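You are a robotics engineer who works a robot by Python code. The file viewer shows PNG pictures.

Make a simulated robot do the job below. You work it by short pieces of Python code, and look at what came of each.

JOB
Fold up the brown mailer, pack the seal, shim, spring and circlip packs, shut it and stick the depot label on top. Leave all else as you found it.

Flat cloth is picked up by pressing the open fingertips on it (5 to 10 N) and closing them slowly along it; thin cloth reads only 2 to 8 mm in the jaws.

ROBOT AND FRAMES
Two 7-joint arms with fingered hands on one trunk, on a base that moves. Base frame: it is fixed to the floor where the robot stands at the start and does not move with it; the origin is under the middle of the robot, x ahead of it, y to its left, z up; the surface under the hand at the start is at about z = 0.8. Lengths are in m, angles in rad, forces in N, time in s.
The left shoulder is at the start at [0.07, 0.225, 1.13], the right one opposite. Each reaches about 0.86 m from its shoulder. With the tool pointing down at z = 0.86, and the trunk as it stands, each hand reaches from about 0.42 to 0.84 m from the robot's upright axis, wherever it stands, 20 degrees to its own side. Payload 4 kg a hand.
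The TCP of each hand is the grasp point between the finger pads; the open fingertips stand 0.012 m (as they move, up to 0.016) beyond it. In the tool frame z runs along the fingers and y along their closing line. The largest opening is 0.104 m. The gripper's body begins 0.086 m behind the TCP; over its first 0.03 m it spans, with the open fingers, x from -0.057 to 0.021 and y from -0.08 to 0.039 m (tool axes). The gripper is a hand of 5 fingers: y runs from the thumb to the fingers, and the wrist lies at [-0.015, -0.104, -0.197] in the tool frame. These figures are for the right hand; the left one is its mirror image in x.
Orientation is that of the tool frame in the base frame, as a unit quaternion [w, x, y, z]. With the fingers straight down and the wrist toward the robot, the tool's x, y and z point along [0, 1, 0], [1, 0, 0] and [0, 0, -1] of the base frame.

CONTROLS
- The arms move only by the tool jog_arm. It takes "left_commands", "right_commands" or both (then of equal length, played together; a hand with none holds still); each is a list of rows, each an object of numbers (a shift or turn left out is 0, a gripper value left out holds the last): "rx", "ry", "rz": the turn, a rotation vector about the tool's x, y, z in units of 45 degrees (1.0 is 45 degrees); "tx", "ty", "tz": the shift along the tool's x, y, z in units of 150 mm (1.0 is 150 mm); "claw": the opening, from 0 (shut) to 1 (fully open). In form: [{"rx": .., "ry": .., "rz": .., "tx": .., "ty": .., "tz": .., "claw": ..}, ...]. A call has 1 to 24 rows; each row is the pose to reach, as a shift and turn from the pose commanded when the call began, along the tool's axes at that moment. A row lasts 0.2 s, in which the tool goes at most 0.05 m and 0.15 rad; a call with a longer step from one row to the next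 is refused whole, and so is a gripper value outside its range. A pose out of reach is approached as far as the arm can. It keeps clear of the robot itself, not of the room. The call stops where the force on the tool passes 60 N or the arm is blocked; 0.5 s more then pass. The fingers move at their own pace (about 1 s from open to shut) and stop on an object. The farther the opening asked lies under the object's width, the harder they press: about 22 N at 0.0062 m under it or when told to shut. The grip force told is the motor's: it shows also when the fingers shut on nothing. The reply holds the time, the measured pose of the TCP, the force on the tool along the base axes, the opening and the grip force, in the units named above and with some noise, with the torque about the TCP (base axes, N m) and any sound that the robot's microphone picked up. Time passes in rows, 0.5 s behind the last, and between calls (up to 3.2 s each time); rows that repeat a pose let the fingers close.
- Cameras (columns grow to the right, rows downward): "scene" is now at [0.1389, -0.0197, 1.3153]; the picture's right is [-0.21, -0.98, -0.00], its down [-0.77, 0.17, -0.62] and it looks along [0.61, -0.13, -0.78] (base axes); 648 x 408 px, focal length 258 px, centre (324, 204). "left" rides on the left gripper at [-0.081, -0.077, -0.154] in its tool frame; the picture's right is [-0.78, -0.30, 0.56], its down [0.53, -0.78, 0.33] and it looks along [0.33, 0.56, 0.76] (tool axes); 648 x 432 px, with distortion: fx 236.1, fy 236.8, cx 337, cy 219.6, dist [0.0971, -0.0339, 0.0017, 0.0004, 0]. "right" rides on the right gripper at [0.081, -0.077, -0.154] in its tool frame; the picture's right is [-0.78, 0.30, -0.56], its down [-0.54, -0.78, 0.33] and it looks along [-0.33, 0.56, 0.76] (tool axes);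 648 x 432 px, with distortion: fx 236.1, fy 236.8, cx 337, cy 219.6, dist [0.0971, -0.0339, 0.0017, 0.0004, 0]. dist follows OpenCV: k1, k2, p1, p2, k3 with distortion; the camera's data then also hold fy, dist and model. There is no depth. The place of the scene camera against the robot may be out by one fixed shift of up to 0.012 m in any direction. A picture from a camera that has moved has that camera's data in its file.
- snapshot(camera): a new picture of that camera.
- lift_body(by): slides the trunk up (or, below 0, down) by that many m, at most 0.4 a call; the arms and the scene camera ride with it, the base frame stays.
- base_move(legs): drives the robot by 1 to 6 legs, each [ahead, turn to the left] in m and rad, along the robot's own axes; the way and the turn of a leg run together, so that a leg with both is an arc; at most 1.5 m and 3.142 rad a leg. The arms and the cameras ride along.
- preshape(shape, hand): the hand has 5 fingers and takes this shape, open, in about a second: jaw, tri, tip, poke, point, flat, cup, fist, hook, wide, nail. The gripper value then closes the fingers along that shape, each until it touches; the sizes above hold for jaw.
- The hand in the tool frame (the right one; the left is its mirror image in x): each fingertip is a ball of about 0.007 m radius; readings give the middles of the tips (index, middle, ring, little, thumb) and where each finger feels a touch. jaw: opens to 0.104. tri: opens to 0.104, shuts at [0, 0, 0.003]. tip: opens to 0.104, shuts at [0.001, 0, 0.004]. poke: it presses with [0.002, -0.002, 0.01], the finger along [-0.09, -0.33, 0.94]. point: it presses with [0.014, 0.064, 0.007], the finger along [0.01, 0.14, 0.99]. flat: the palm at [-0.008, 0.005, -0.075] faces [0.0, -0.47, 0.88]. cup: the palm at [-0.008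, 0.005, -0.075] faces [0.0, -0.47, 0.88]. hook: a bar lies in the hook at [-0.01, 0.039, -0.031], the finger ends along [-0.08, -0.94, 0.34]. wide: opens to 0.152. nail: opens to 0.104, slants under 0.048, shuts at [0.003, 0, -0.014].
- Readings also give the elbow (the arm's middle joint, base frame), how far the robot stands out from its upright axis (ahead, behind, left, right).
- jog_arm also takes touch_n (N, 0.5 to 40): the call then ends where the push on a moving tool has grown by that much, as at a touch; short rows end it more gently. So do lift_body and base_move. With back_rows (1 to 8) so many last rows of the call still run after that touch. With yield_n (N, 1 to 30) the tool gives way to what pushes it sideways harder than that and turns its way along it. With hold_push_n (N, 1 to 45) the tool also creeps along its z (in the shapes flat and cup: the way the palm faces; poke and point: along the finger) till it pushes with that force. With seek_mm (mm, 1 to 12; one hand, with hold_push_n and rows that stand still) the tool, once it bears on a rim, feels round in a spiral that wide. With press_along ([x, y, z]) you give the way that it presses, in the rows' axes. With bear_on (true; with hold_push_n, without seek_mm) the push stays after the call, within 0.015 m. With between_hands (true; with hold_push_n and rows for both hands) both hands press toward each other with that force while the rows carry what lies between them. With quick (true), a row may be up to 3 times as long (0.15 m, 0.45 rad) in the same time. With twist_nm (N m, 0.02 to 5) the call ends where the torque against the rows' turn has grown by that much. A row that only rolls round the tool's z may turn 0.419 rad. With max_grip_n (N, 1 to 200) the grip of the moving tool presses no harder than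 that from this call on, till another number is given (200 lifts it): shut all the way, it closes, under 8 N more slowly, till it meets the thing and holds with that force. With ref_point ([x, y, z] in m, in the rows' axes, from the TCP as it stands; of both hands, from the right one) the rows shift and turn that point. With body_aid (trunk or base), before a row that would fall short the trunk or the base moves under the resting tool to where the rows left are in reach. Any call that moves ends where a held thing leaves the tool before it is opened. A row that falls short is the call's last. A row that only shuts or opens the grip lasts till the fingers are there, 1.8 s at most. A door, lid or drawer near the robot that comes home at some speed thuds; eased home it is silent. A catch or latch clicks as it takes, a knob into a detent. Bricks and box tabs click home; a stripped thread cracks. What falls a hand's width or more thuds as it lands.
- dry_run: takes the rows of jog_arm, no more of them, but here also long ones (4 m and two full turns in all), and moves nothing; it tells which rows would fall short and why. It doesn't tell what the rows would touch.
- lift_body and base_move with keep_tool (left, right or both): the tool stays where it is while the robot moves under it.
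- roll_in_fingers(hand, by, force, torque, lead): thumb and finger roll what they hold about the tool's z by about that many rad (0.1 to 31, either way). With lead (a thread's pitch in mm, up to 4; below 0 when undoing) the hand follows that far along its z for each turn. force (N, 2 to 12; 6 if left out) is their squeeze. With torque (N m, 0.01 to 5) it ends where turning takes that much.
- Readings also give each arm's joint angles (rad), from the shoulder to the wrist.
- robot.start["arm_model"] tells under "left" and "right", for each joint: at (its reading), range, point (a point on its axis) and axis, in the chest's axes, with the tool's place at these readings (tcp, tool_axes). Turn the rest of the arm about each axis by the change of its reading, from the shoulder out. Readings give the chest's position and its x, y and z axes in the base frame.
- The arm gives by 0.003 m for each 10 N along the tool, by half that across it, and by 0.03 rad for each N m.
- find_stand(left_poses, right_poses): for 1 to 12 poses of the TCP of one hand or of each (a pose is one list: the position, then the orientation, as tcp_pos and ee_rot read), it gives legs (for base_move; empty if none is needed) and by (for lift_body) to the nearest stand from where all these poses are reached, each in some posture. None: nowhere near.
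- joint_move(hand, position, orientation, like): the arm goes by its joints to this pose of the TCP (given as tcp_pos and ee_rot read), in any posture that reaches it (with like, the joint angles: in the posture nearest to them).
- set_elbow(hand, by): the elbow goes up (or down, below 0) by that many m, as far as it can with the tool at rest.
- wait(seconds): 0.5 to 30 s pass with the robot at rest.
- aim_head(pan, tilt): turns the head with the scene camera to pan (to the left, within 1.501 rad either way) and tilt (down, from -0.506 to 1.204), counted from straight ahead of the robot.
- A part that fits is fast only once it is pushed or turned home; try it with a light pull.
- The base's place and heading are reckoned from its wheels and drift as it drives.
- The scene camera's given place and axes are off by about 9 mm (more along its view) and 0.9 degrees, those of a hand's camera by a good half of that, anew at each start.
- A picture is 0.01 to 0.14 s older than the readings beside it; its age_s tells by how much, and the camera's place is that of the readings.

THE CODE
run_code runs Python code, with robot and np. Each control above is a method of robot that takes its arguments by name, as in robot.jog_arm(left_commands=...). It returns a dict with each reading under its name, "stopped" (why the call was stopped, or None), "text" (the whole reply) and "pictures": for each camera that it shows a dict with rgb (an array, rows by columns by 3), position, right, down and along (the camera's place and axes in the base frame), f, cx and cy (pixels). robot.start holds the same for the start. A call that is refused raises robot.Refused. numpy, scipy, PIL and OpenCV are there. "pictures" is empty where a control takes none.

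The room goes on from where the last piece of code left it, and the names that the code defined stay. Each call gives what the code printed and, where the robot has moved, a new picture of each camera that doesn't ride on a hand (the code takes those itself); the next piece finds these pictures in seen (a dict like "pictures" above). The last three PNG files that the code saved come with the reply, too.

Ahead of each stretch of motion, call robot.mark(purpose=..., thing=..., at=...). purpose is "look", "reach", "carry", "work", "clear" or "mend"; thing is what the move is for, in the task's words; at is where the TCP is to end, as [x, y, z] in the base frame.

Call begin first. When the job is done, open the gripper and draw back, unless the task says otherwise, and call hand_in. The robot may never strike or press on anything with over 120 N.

Request:
begin()

```text
The code runs in /workdir/runs/start0.
t: 0.0
left_tcp_pos: [0.6104, -0.0382, 1.0387]
left_ee_rot: [0.0, 0.707, 0.707, 0.0]
left_force: [0.3, -0.5, -0.5]
left_torque: [0.0, -0.03, 0.02]
left_grip_width: 0.1038
left_grasp_force: 0.1
left_shape: jaw
left_fingertips: [[-0.006, 0.058, 0.0027], [0.011, 0.0592, 0.0039], [0.0283, 0.0599, -0.0001], [0.0427, 0.0577, -0.0186], [-0.0001, -0.0589, 0.0023]]
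left_joint angles: [1.299, -0.026, -0.826, 1.417, 0.471, -1.878, 0.873]
left_elbow: [0.3923, 0.2038, 1.0574]
right_tcp_pos: [0.4049, -0.3668, 1.0282]
right_ee_rot: [0.0, 0.707, 0.707, 0.0]
right_force: [-0.1, -0.8, 0.0]
right_torque: [-0.01, -0.03, 0.0]
right_grip_width: 0.1035
right_grasp_force: 0.1
right_shape: jaw
right_fingertips: [[0.0065, 0.0586, 0.0027], [-0.0107, 0.0592, 0.0039], [-0.0279, 0.0589, -0.0003], [-0.0431, 0.0568, -0.0194], [0.0001, -0.059, 0.0022]]
right_joint angles: [0.295, 2.281, -0.323, 2.314, 1.707, -0.607, 0.684]
right_elbow: [0.0252, -0.4795, 1.3351]
trunk travel left (down, up): [-0.625, 0.315]
robot x, y, heading: [-0.0008, -0.001, 0.0]
stands out: [0.686, 0.27, 0.308, 0.558]
chest position: [0.0013, -0.0004, 1.1293]
chest axes: [[1.0, 0.0, -0.0002], [0.0, 1.0, 0.0002], [0.0002, -0.0002, 1.0]]
head pan, tilt: [-0.216, 0.902]
at 0 s; pictures: scene
```

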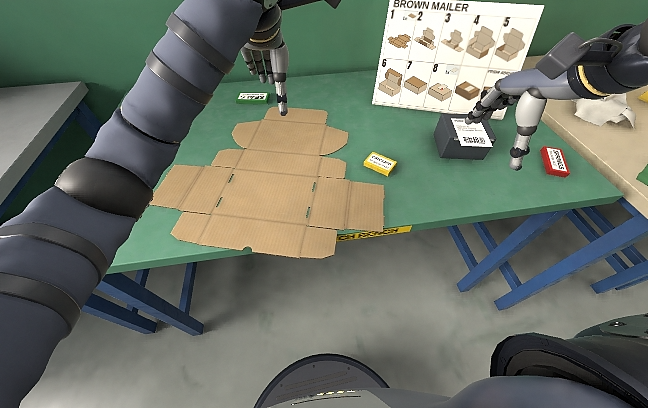

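```python
from PIL import Image
import json
print(robot.start.keys())
for k,v in robot.start.items():
    if k not in('pictures','text'): print(k, v)
def save(p,name,scale=2):
    im=Image.fromarray(p['rgb'])
    im=im.resize((int(im.width*scale),int(im.height*scale)),Image.LANCZOS); im.save(name)
P={}
for c in ['scene','left','right']:
    r=robot.snapshot(camera=c)
    P[c]=r['pictures'][c]
    print({k:v for k,v in P[c].items() if k!='rgb'})
    save(P[c],c+'.png',2.4)
```

```text
dict_keys(['stopped', 'text', 't', 'left_tcp_pos', 'left_ee_rot', 'left_force', 'left_torque', 'left_grip_width', 'left_grasp_force', 'left_shape', 'left_fingertips', 'left_joint angles', 'left_elbow', 'right_tcp_pos', 'right_ee_rot', 'right_force', 'right_torque', 'right_grip_width', 'right_grasp_force', 'right_shape', 'right_fingertips', 'right_joint angles', 'right_elbow', 'trunk travel left (down, up)', 'robot x, y, heading', 'stands out', 'chest position', 'chest axes', 'head pan, tilt', 'pictures', 'arm_model'])
stopped None
t 0.0
left_tcp_pos [0.6104, -0.0382, 1.0387]
left_ee_rot [0.0, 0.707, 0.707, 0.0]
left_force [0.3, -0.5, -0.5]
left_torque [0.0, -0.03, 0.02]
left_grip_width 0.1038
left_grasp_force 0.1
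left_shape jaw
left_fingertips [[-0.006, 0.058, 0.0027], [0.011, 0.0592, 0.0039], [0.0283, 0.0599, -0.0001], [0.0427, 0.0577, -0.0186], [-0.0001, -0.0589, 0.0023]]
left_joint angles [1.299, -0.026, -0.826, 1.417, 0.471, -1.878, 0.873]
left_elbow [0.3923, 0.2038, 1.0574]
right_tcp_pos [0.4049, -0.3668, 1.0282]
right_ee_rot [0.0, 0.707, 0.707, 0.0]
right_force [-0.1, -0.8, 0.0]
right_torque [-0.01, -0.03, 0.0]
right_grip_width 0.1035
right_grasp_force 0.1
right_shape jaw
right_fingertips [[0.0065, 0.0586, 0.0027], [-0.0107, 0.0592, 0.0039], [-0.0279, 0.0589, -0.0003], [-0.0431, 0.0568, -0.0194], [0.0001, -0.059, 0.0022]]
right_joint angles [0.295, 2.281, -0.323, 2.314, 1.707, -0.607, 0.684]
right_elbow [0.0252, -0.4795, 1.3351]
trunk travel left (down, up) [-0.625, 0.315]
robot x, y, heading [-0.0008, -0.001, 0.0]
stands out [0.686, 0.27, 0.308, 0.558]
chest position [0.0013, -0.0004, 1.1293]
chest axes [[1.0, 0.0, -0.0002], [0.0, 1.0, 0.0002], [0.0002, -0.0002, 1.0]]
head pan, tilt [-0.216, 0.902]
arm_model {'left': {'at': [1.29905, -0.0267, -0.82606, 1.41773, 0.47072, -1.8778, 0.87319], 'range': [[-1.15192, 2.96706], [-0.40143, 2.56563], [-2.56563, 2.56563], [0.03491, 2.51327], [-2.86234, 2.86234], [-2.00713, 2.00713], [-3.00197, 3.00197]], 'point': [[0.0698, 0.1552, 0.0001], [0.0698, 0.2252, 0.0], [0.1652, 0.2226, -0.0265], [0.3909, 0.2017, -0.0753], [0.4399, 0.131, -0.0221], [0.5048, -0.023, 0.1065], [0.5379, -0.023, 0.0625]], 'axis': [[0.0, -1.0, 0.0002], [0.2682, 0.0002, 0.9634], [-0.963, 0.0267, 0.2681], [-0.2146, -0.6777, -0.7034], [-0.3078, 0.7304, -0.6098], [-0.6116, -0.6428, -0.4612], [-0.6017, -0.0006, 0.7987]], 'slides': [False, False, False, False, False, False, False], 'tcp': [0.6093, -0.0379, -0.0908], 'tool_axes': [[-0.0008, 1.0, 0.0001], [1.0, 0.0008, -0.0001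], [-0.0001, 0.0001, -1.0]]}, 'right': {'at': [0.29444, 2.28149, -0.32254, 2.315, 1.70676, -0.6072, 0.68399], 'range': [[-1.15192, 2.96706], [-0.40143, 2.56563], [-2.56563, 2.56563], [0.03491, 2.51327], [-2.86234, 2.86234], [-2.00713, 2.00713], [-3.00197, 3.00197]], 'point': [[0.0698, -0.1548, 0.0001], [0.0698, -0.2248, 0.0001], [0.0511, -0.2998, 0.0619], [0.0269, -0.479, 0.2071], [0.1214, -0.4571, 0.1783], [0.3, -0.381, 0.0961], [0.3331, -0.3809, 0.0522]], 'axis': [[0.0, -1.0, 0.0002], [-0.9569, 0.0, -0.2903], [-0.1894, -0.7577, 0.6245], [0.0946, 0.6189, 0.7797], [0.8472, 0.3612, -0.3896], [0.5051, -0.7749, 0.38], [0.6018, 0.0007, -0.7986]], 'slides': [False, False, False, False, False, False, False], 'tcp': [0.4044, -0.3658, -0.1011], 'tool_axes': [[-0.0007, 1.0, 0.0003], [1.0, 0.0007, 0.0], [0.0, 0.0003, -1.0]]}}
{'position': array([ 0.1389, -0.0197,  1.3153]), 'right': array([-2.144e-01, -9.767e-01, -1.000e-04]), 'down': array([-0.7666,  0.1684, -0.6197]), 'along': array([ 0.6053, -0.1328, -0.7848]), 'f': 258.0, 'cx': 324.0, 'cy': 204.0, 'age_s': 0.05}
{'position': array([ 0.5316, -0.1201,  1.1935]), 'right': array([-0.2963, -0.7762, -0.5566]), 'down': array([-0.7773,  0.5345, -0.3318]), 'along': array([ 0.5551,  0.3344, -0.7617]), 'f': 236.1, 'cx': 337.0, 'cy': 219.6, 'fy': 236.8, 'dist': array([ 0.0971, -0.0339,  0.0017,  0.0004,  0.    ]), 'model': 'radial', 'age_s': 0.028}
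{'position': array([ 0.3284, -0.2857,  1.1813]), 'right': array([ 0.2976, -0.777 ,  0.5548]), 'down': array([-0.7767, -0.5349, -0.3326]), 'along': array([ 0.5553, -0.3318, -0.7626]), 'f': 236.1, 'cx': 337.0, 'cy': 219.6, 'fy': 236.8, 'dist': array([ 0.0971, -0.0339,  0.0017,  0.0004,  0.    ]), 'model': 'radial', 'age_s': 0.043}
at 0 s; pictures: scene.png, left.png, right.png
```

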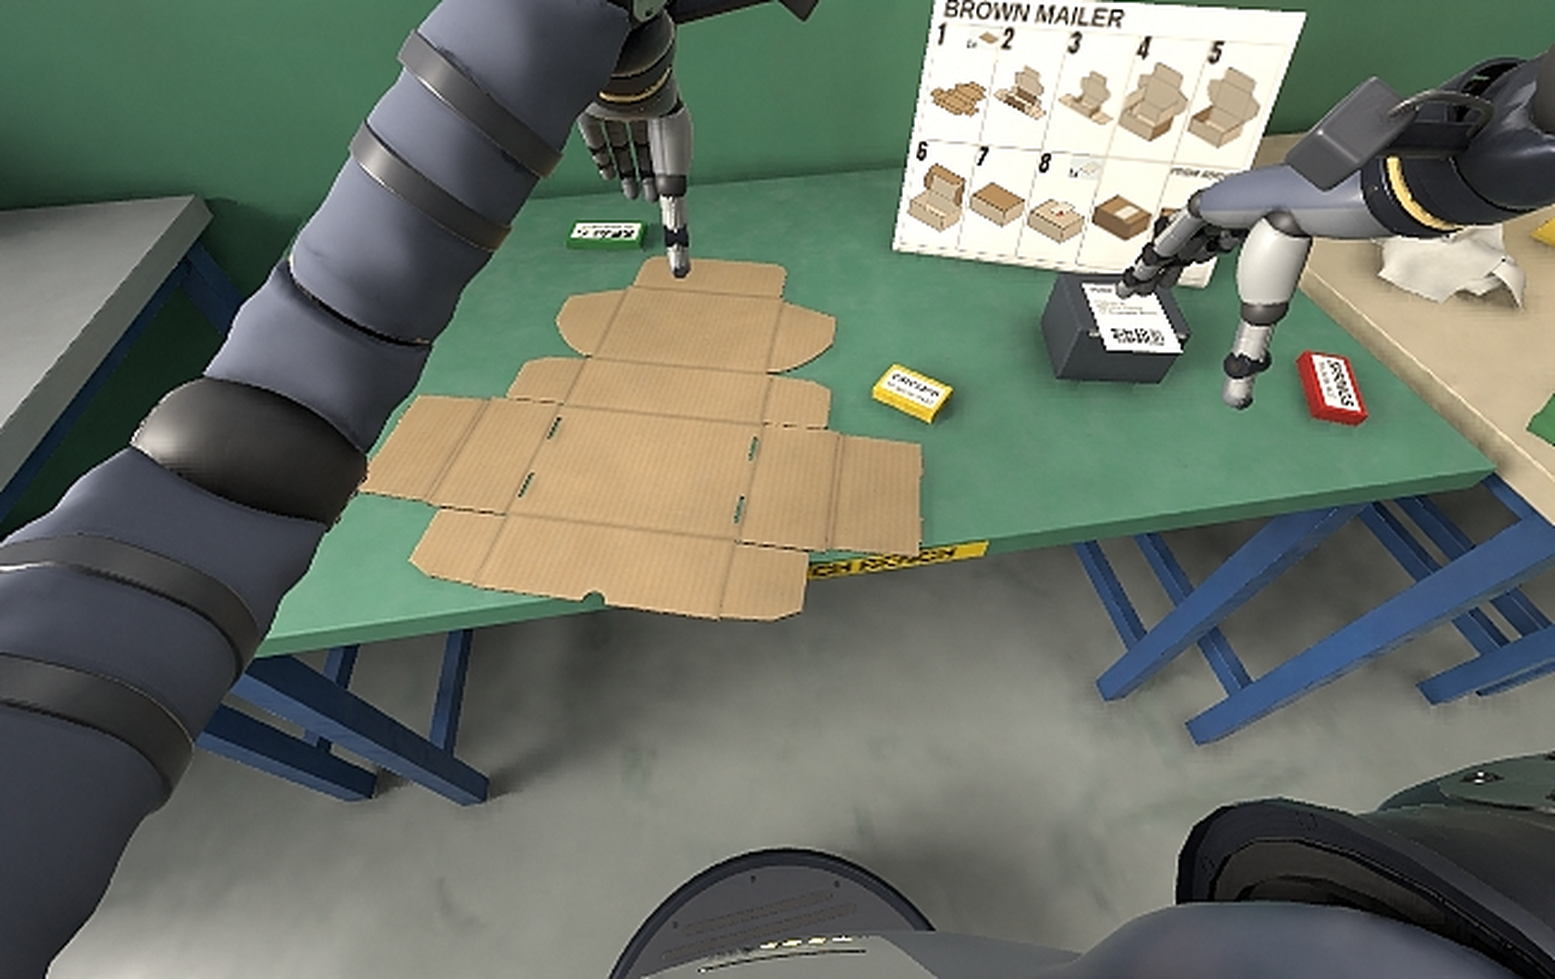

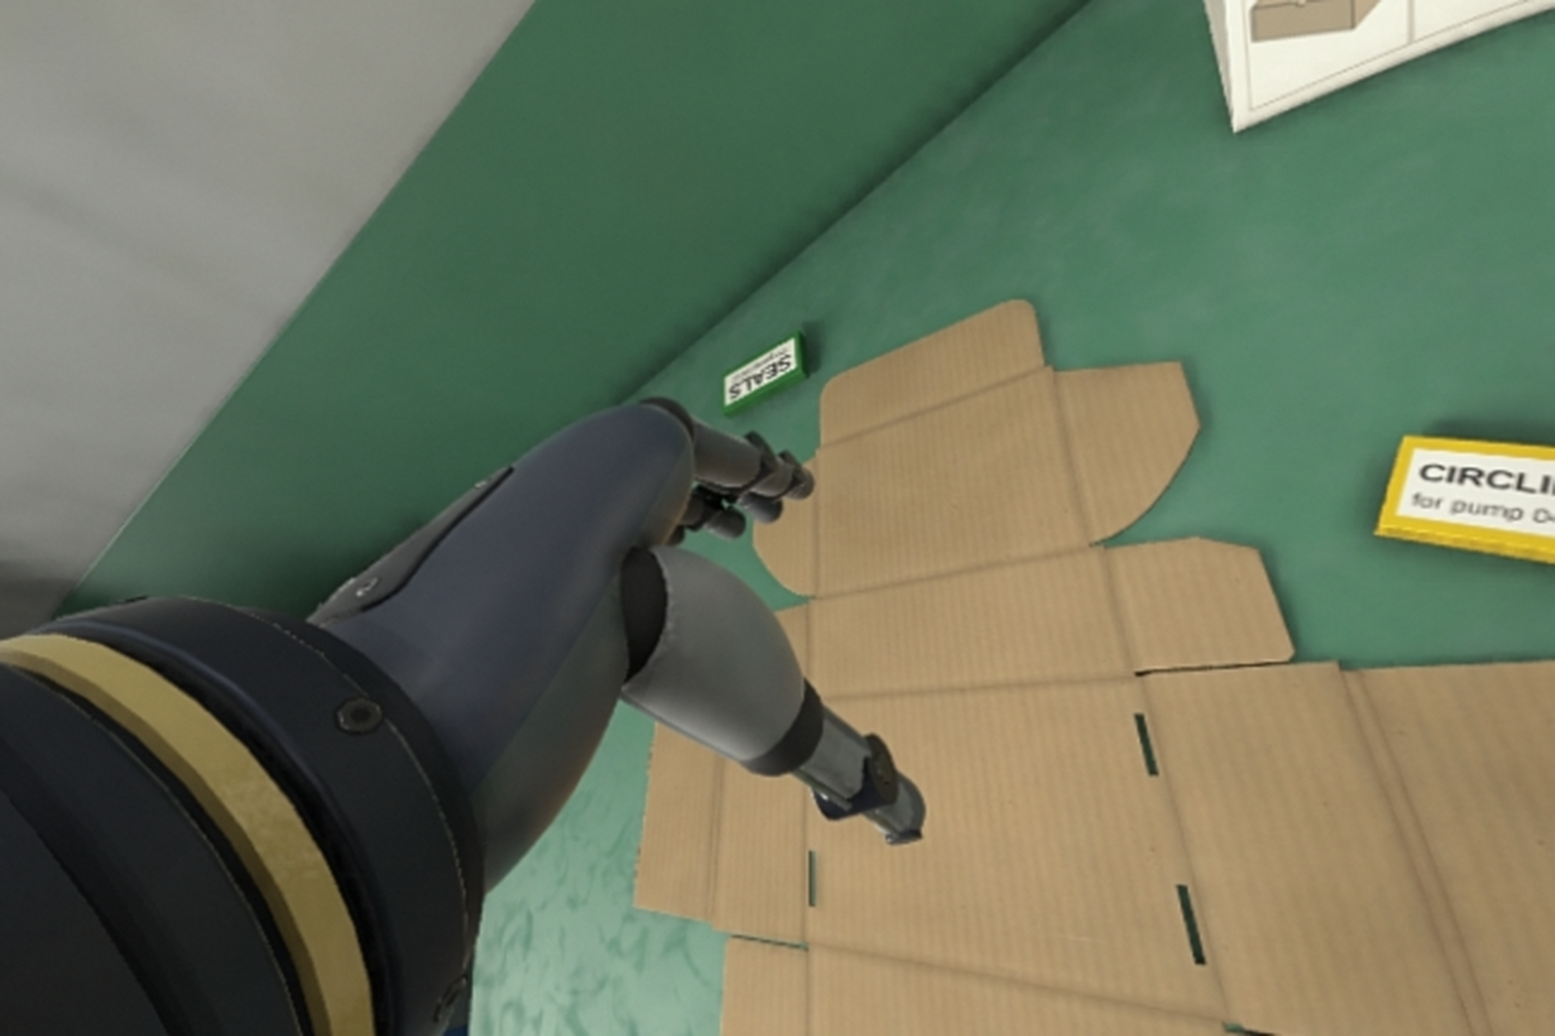

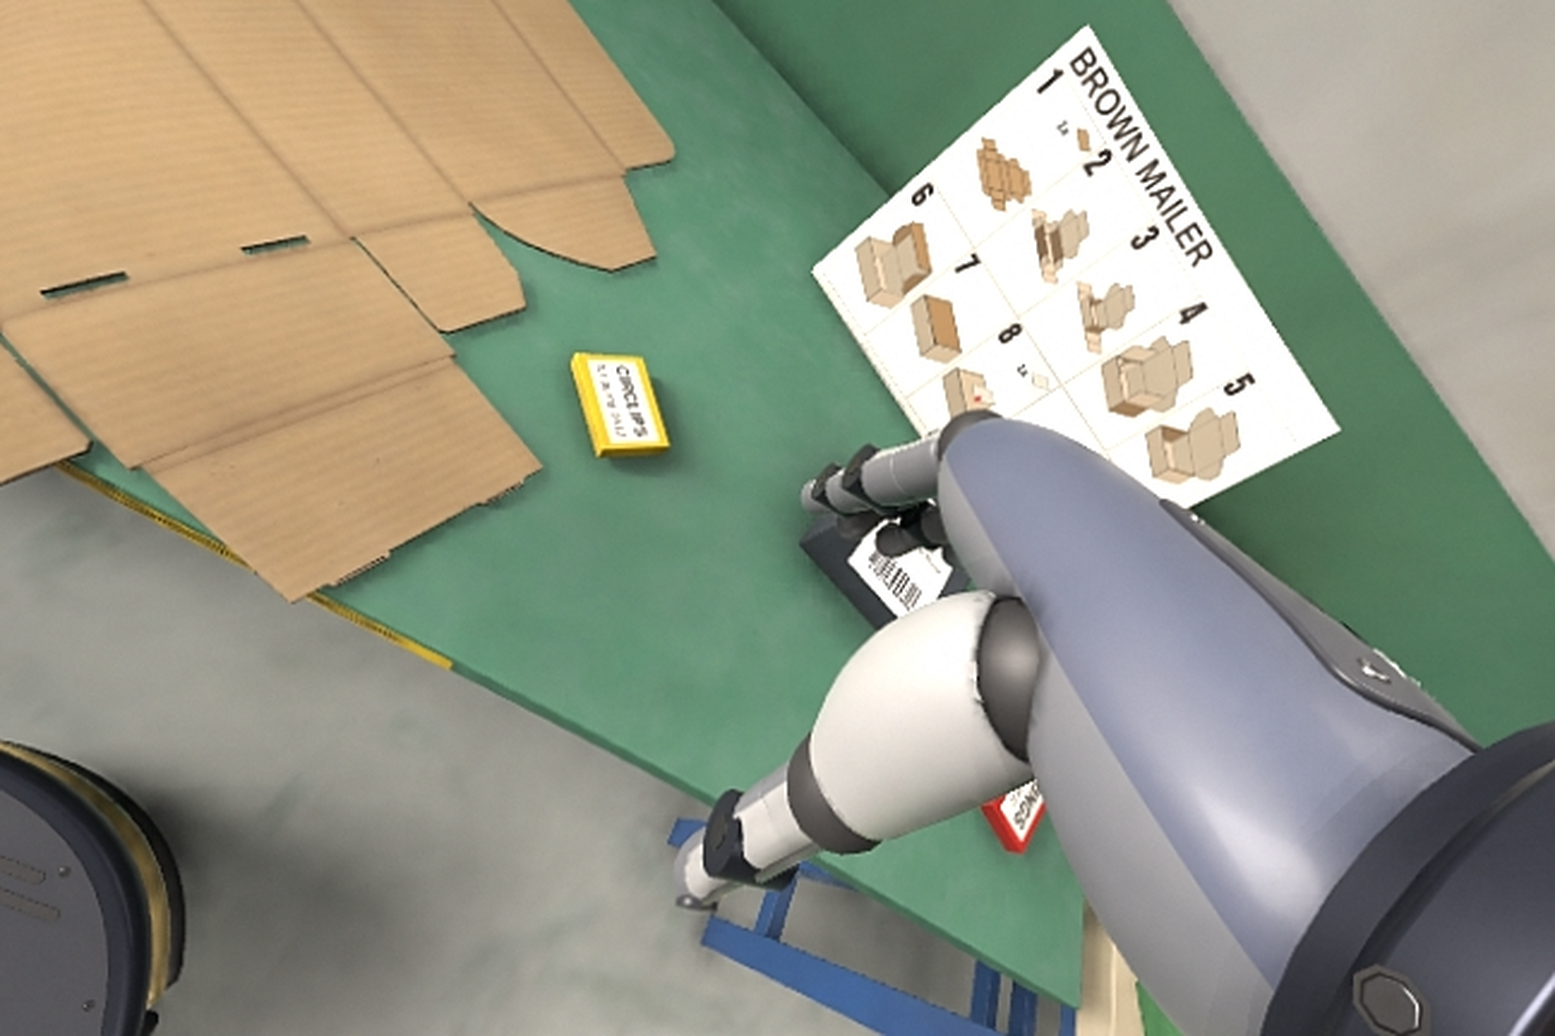

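```python
import cv2
def crop(p,box,name,scale=6):
    im=Image.fromarray(p['rgb']).crop(box)
    im=im.resize((int(im.width*scale),int(im.height*scale)),Image.LANCZOS); im.save(name)
def avg(cam,n=6):
    ps=[robot.snapshot(camera=cam)['pictures'][cam] for i in range(n)]
    p=dict(ps[0]); p['rgb']=np.mean([q['rgb'].astype(float) for q in ps],0).round().astype(np.uint8); return p
def proj(p,X):
    X=np.asarray(X,float); d=X-p['position']
    x=d@p['right']; y=d@p['down']; z=d@p['along']
    a=x/z;b=y/z
    if 'dist' in p:
        k1,k2,p1,p2,k3=p['dist']; r2=a*a+b*b; f=1+k1*r2+k2*r2*r2+k3*r2**3
        a,b=a*f+2*p1*a*b+p2*(r2+2*a*a), b*f+p1*(r2+2*b*b)+2*p2*a*b
    return np.stack([p['cx']+p['f']*a,p['cy']+p.get('fy',p['f'])*b],-1)
def ray(p,u,v):
    a=(u-p['cx'])/p['f']; b=(v-p['cy'])/p.get('fy',p['f'])
    if 'dist' in p:
        K=np.array([[p['f'],0,p['cx']],[0,p['fy'],p['cy']],[0,0,1]])
        a,b=cv2.undistortPointsIter(np.array([[[u,v]]],float),K,np.array(p['dist']),None,None,(3,50,1e-9))[0,0]
    d=p['right']*a+p['down']*b+p['along']; return d/np.linalg.norm(d)
def onz(p,u,v,z):
    d=ray(p,u,v); return p['position']+d*(z-p['position'][2])/d[2]
def top(p,z,xr,yr,res=0.0007,name=None,grid=0.05):
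    xs=np.arange(xr[1],xr[0],-res); ys=np.arange(yr[1],yr[0],-res)
    X,Y=np.meshgrid(xs,ys,indexing='ij')
    W=np.stack([X,Y,np.full_like(X,z)],-1)
    uv=proj(p,W).astype(np.float32)
    im=cv2.remap(p['rgb'],uv[...,0],uv[...,1],cv2.INTER_CUBIC)
    d=W-p['position']; im[(d@p['along'])/np.linalg.norm(d,axis=-1)<0.48]=0
    im=im.copy()
    if grid:
        ov=im.copy()
        for x in np.arange(np.ceil(xr[0]/grid)*grid,xr[1],grid):
            r=int(round((xr[1]-x)/res)); cv2.line(ov,(0,r),(im.shape[1],r),(0,255,255),1); cv2.putText(im,'%.2f'%x,(2,r-2),0,0.45,(255,255,0),1);cv2.putText(ov,'%.2f'%x,(2,r-2),0,0.45,(255,255,0),1)
        for y in np.arange(np.ceil(yr[0]/grid)*grid,yr[1],grid):
            c=int(round((yr[1]-y)/res)); cv2.line(ov,(c,0),(c,im.shape[0]),(0,255,255),1); cv2.putText(im,'%.2f'%y,(c+2,12),0,0.45,(255,255,0),1);cv2.putText(ov,'%.2f'%y,(c+2,12),0,0.45,(255,255,0),1)
        im=cv2.addWeighted(im,0.75,ov,0.25,0)
    if name: Image.fromarray(im).save(name)
    return im
P0={c:avg(c) for c in ['scene','left','right']}
crop(P0['scene'],(365,0,555,125),'a.png',8)
crop(P0['right'],(330,0,570,220),'b.png',5.5)
top(P0['scene'],0.8,(0.25,1.05),(-0.8,0.5),0.0008,'c.png');
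```

```text
at 0 s; pictures: a.png, b.png, c.png
```

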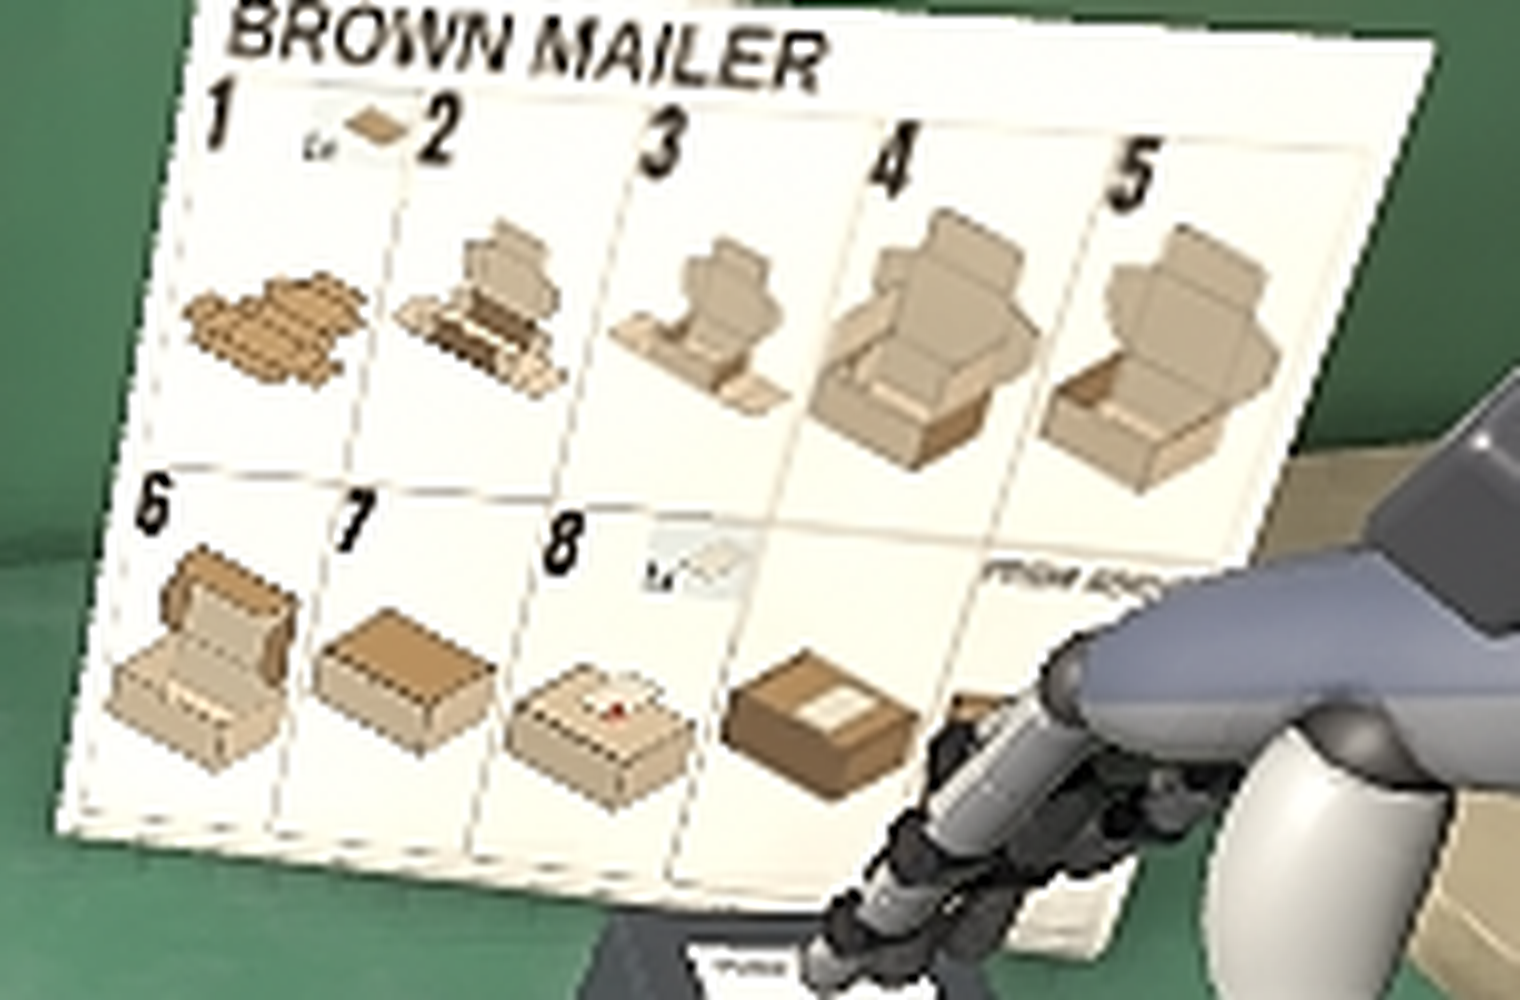

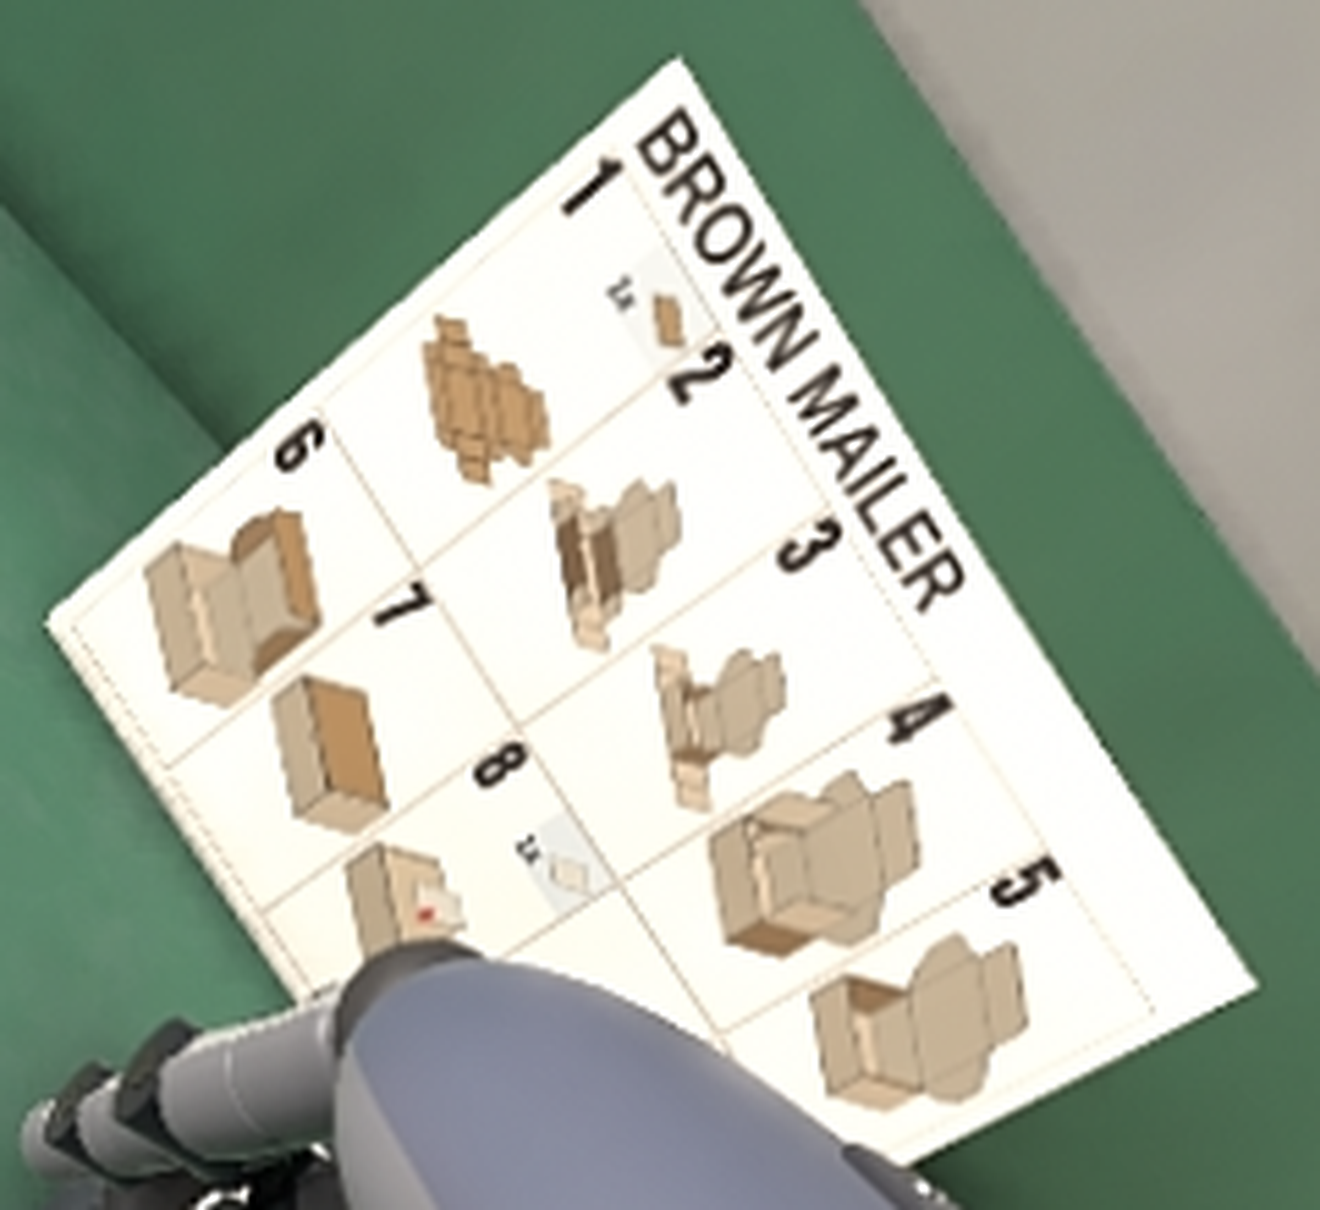

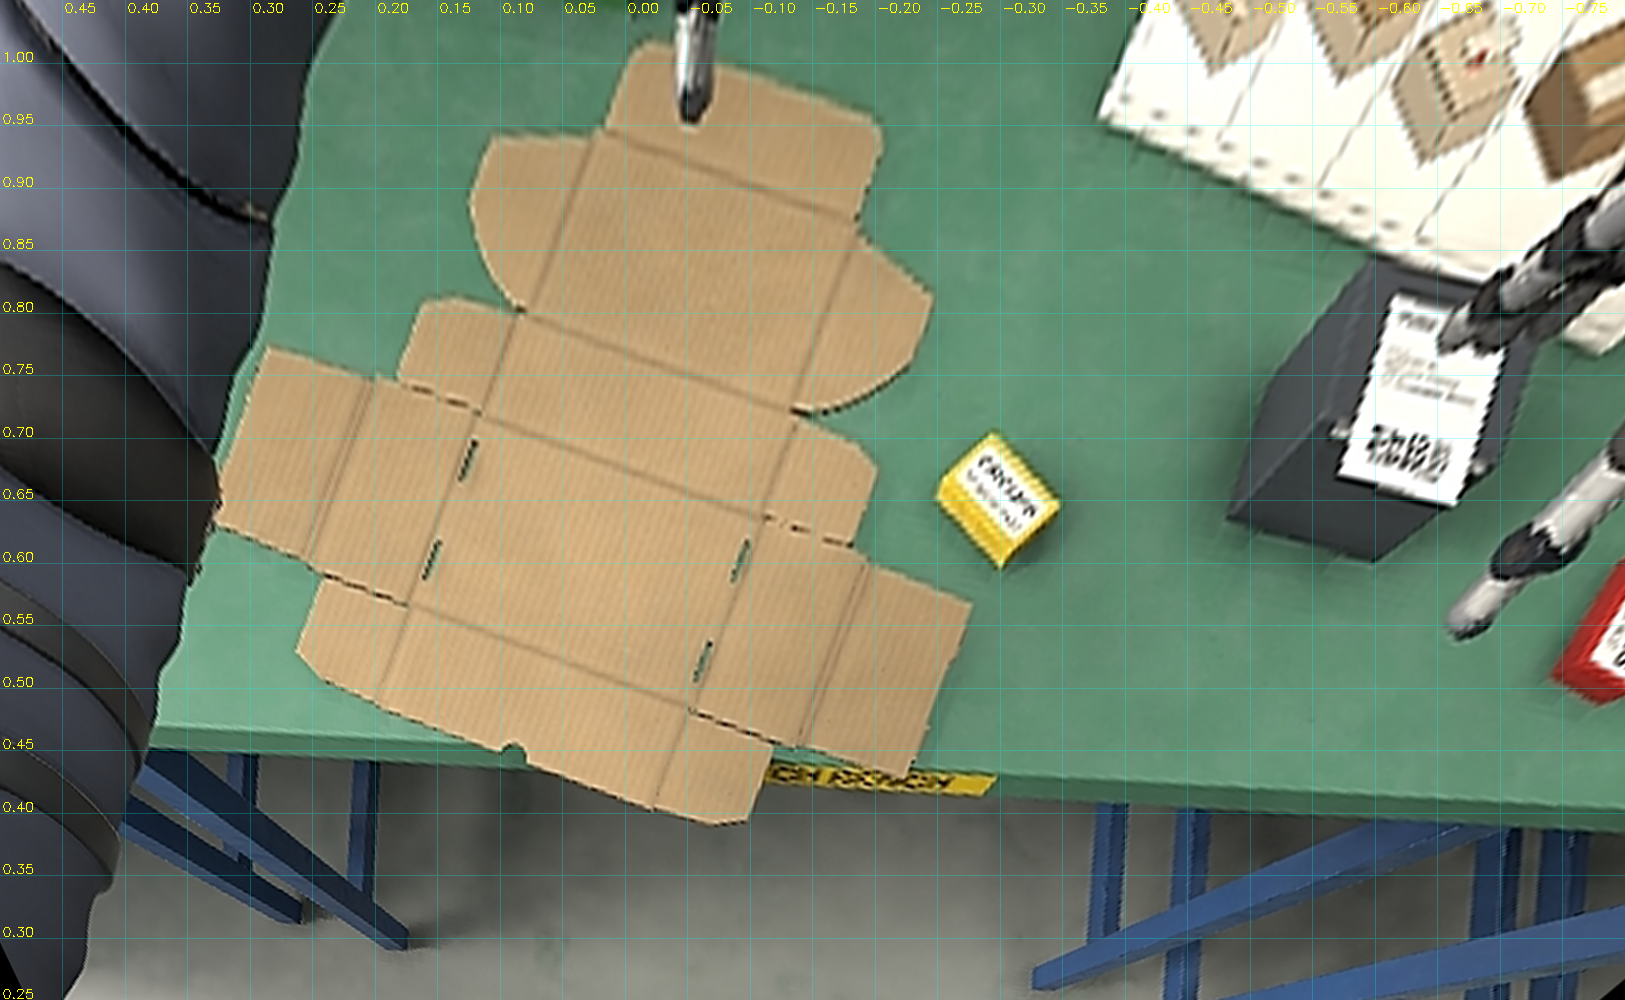

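```python
top(P0['left'],0.8,(0.35,1.15),(-0.45,0.45),0.0007,'a.png');
top(P0['right'],0.8,(0.35,1.15),(-0.8,0.3),0.0008,'b.png');
top(P0['scene'],0.8,(0.3,1.4),(-1.1,0.7),0.0012,'c.png',grid=0.1);
```

```text
at 0 s; pictures: a.png, b.png, c.png
```

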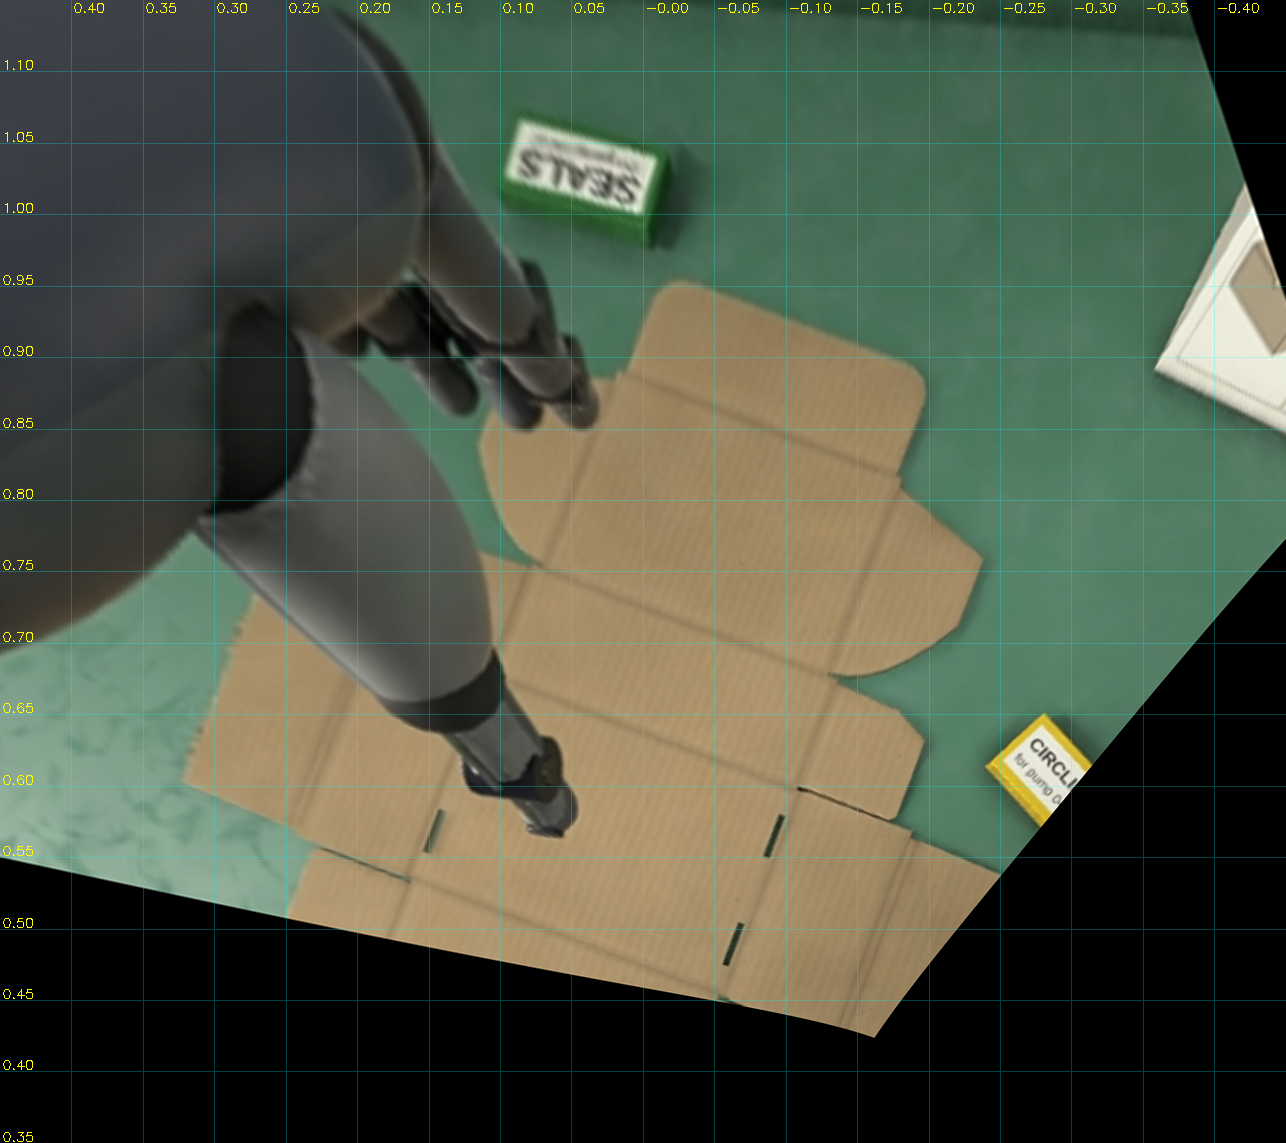

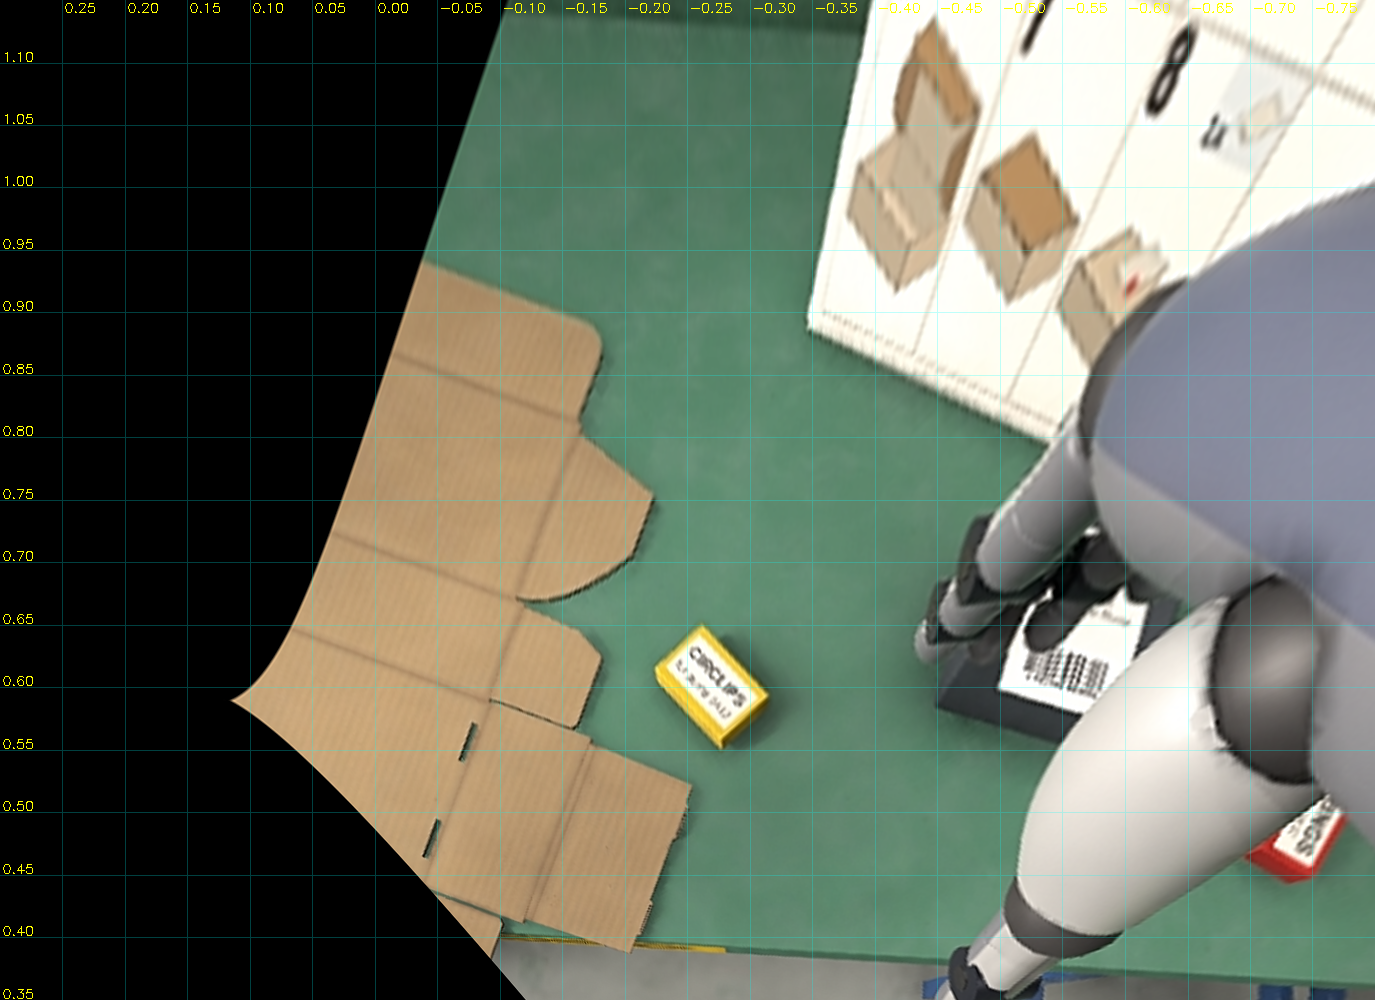

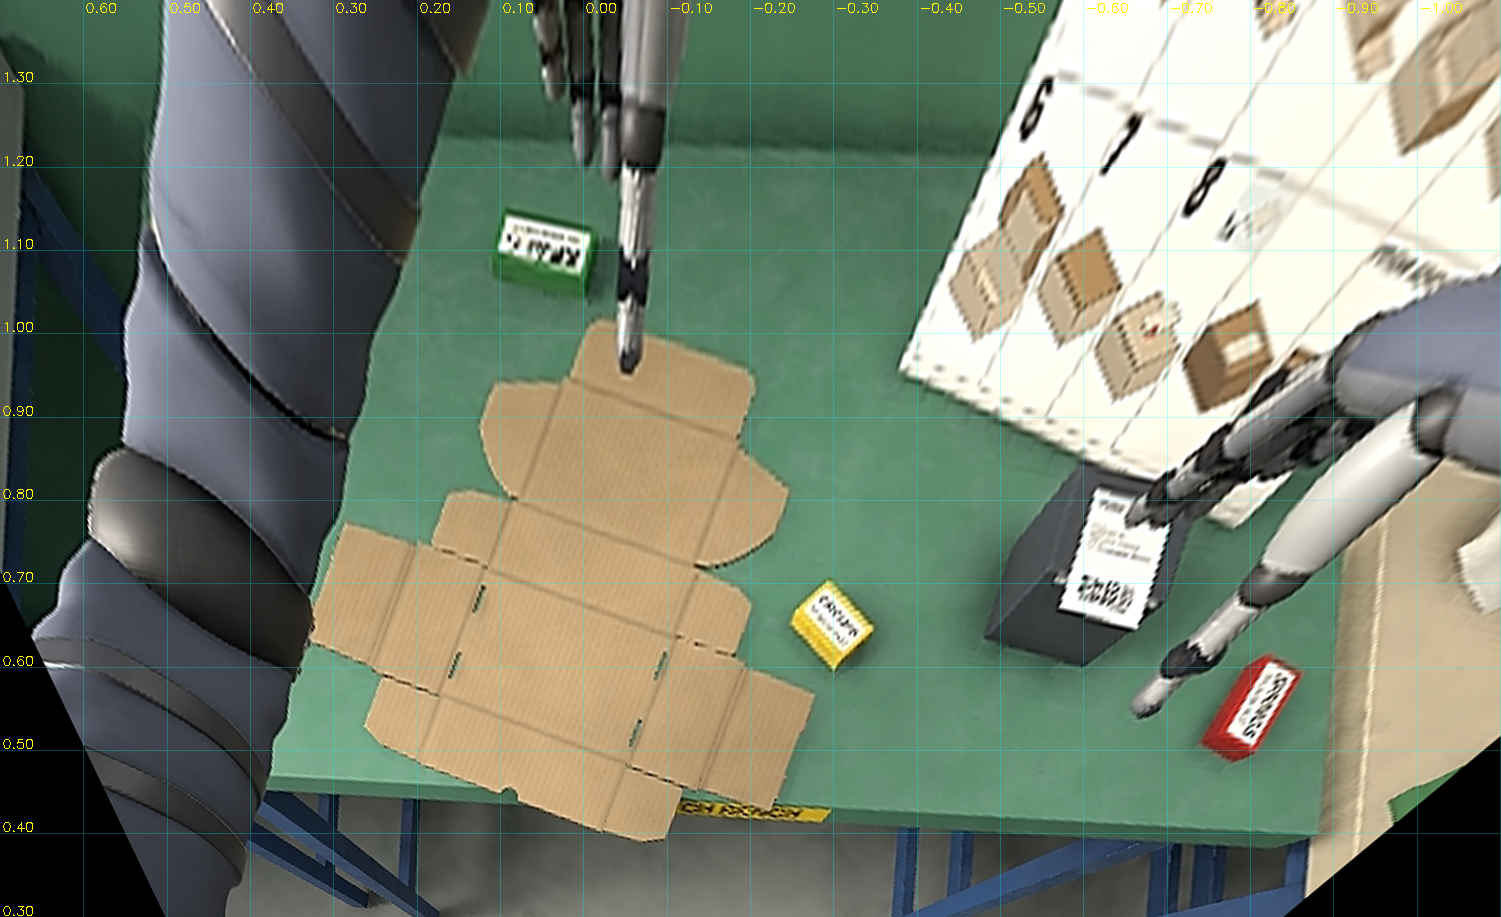

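```python
top(P0['scene'],0.8,(0.37,1.04),(-0.32,0.36),0.0005,'a.png',grid=0);
top(P0['left'],0.8,(0.40,0.98),(-0.32,0.36),0.0005,'b.png',grid=0);
top(P0['right'],0.8,(0.36,0.98),(-0.34,0.14),0.0005,'c.png',grid=0);
```

```text
at 0 s; pictures: a.png, b.png, c.png
```

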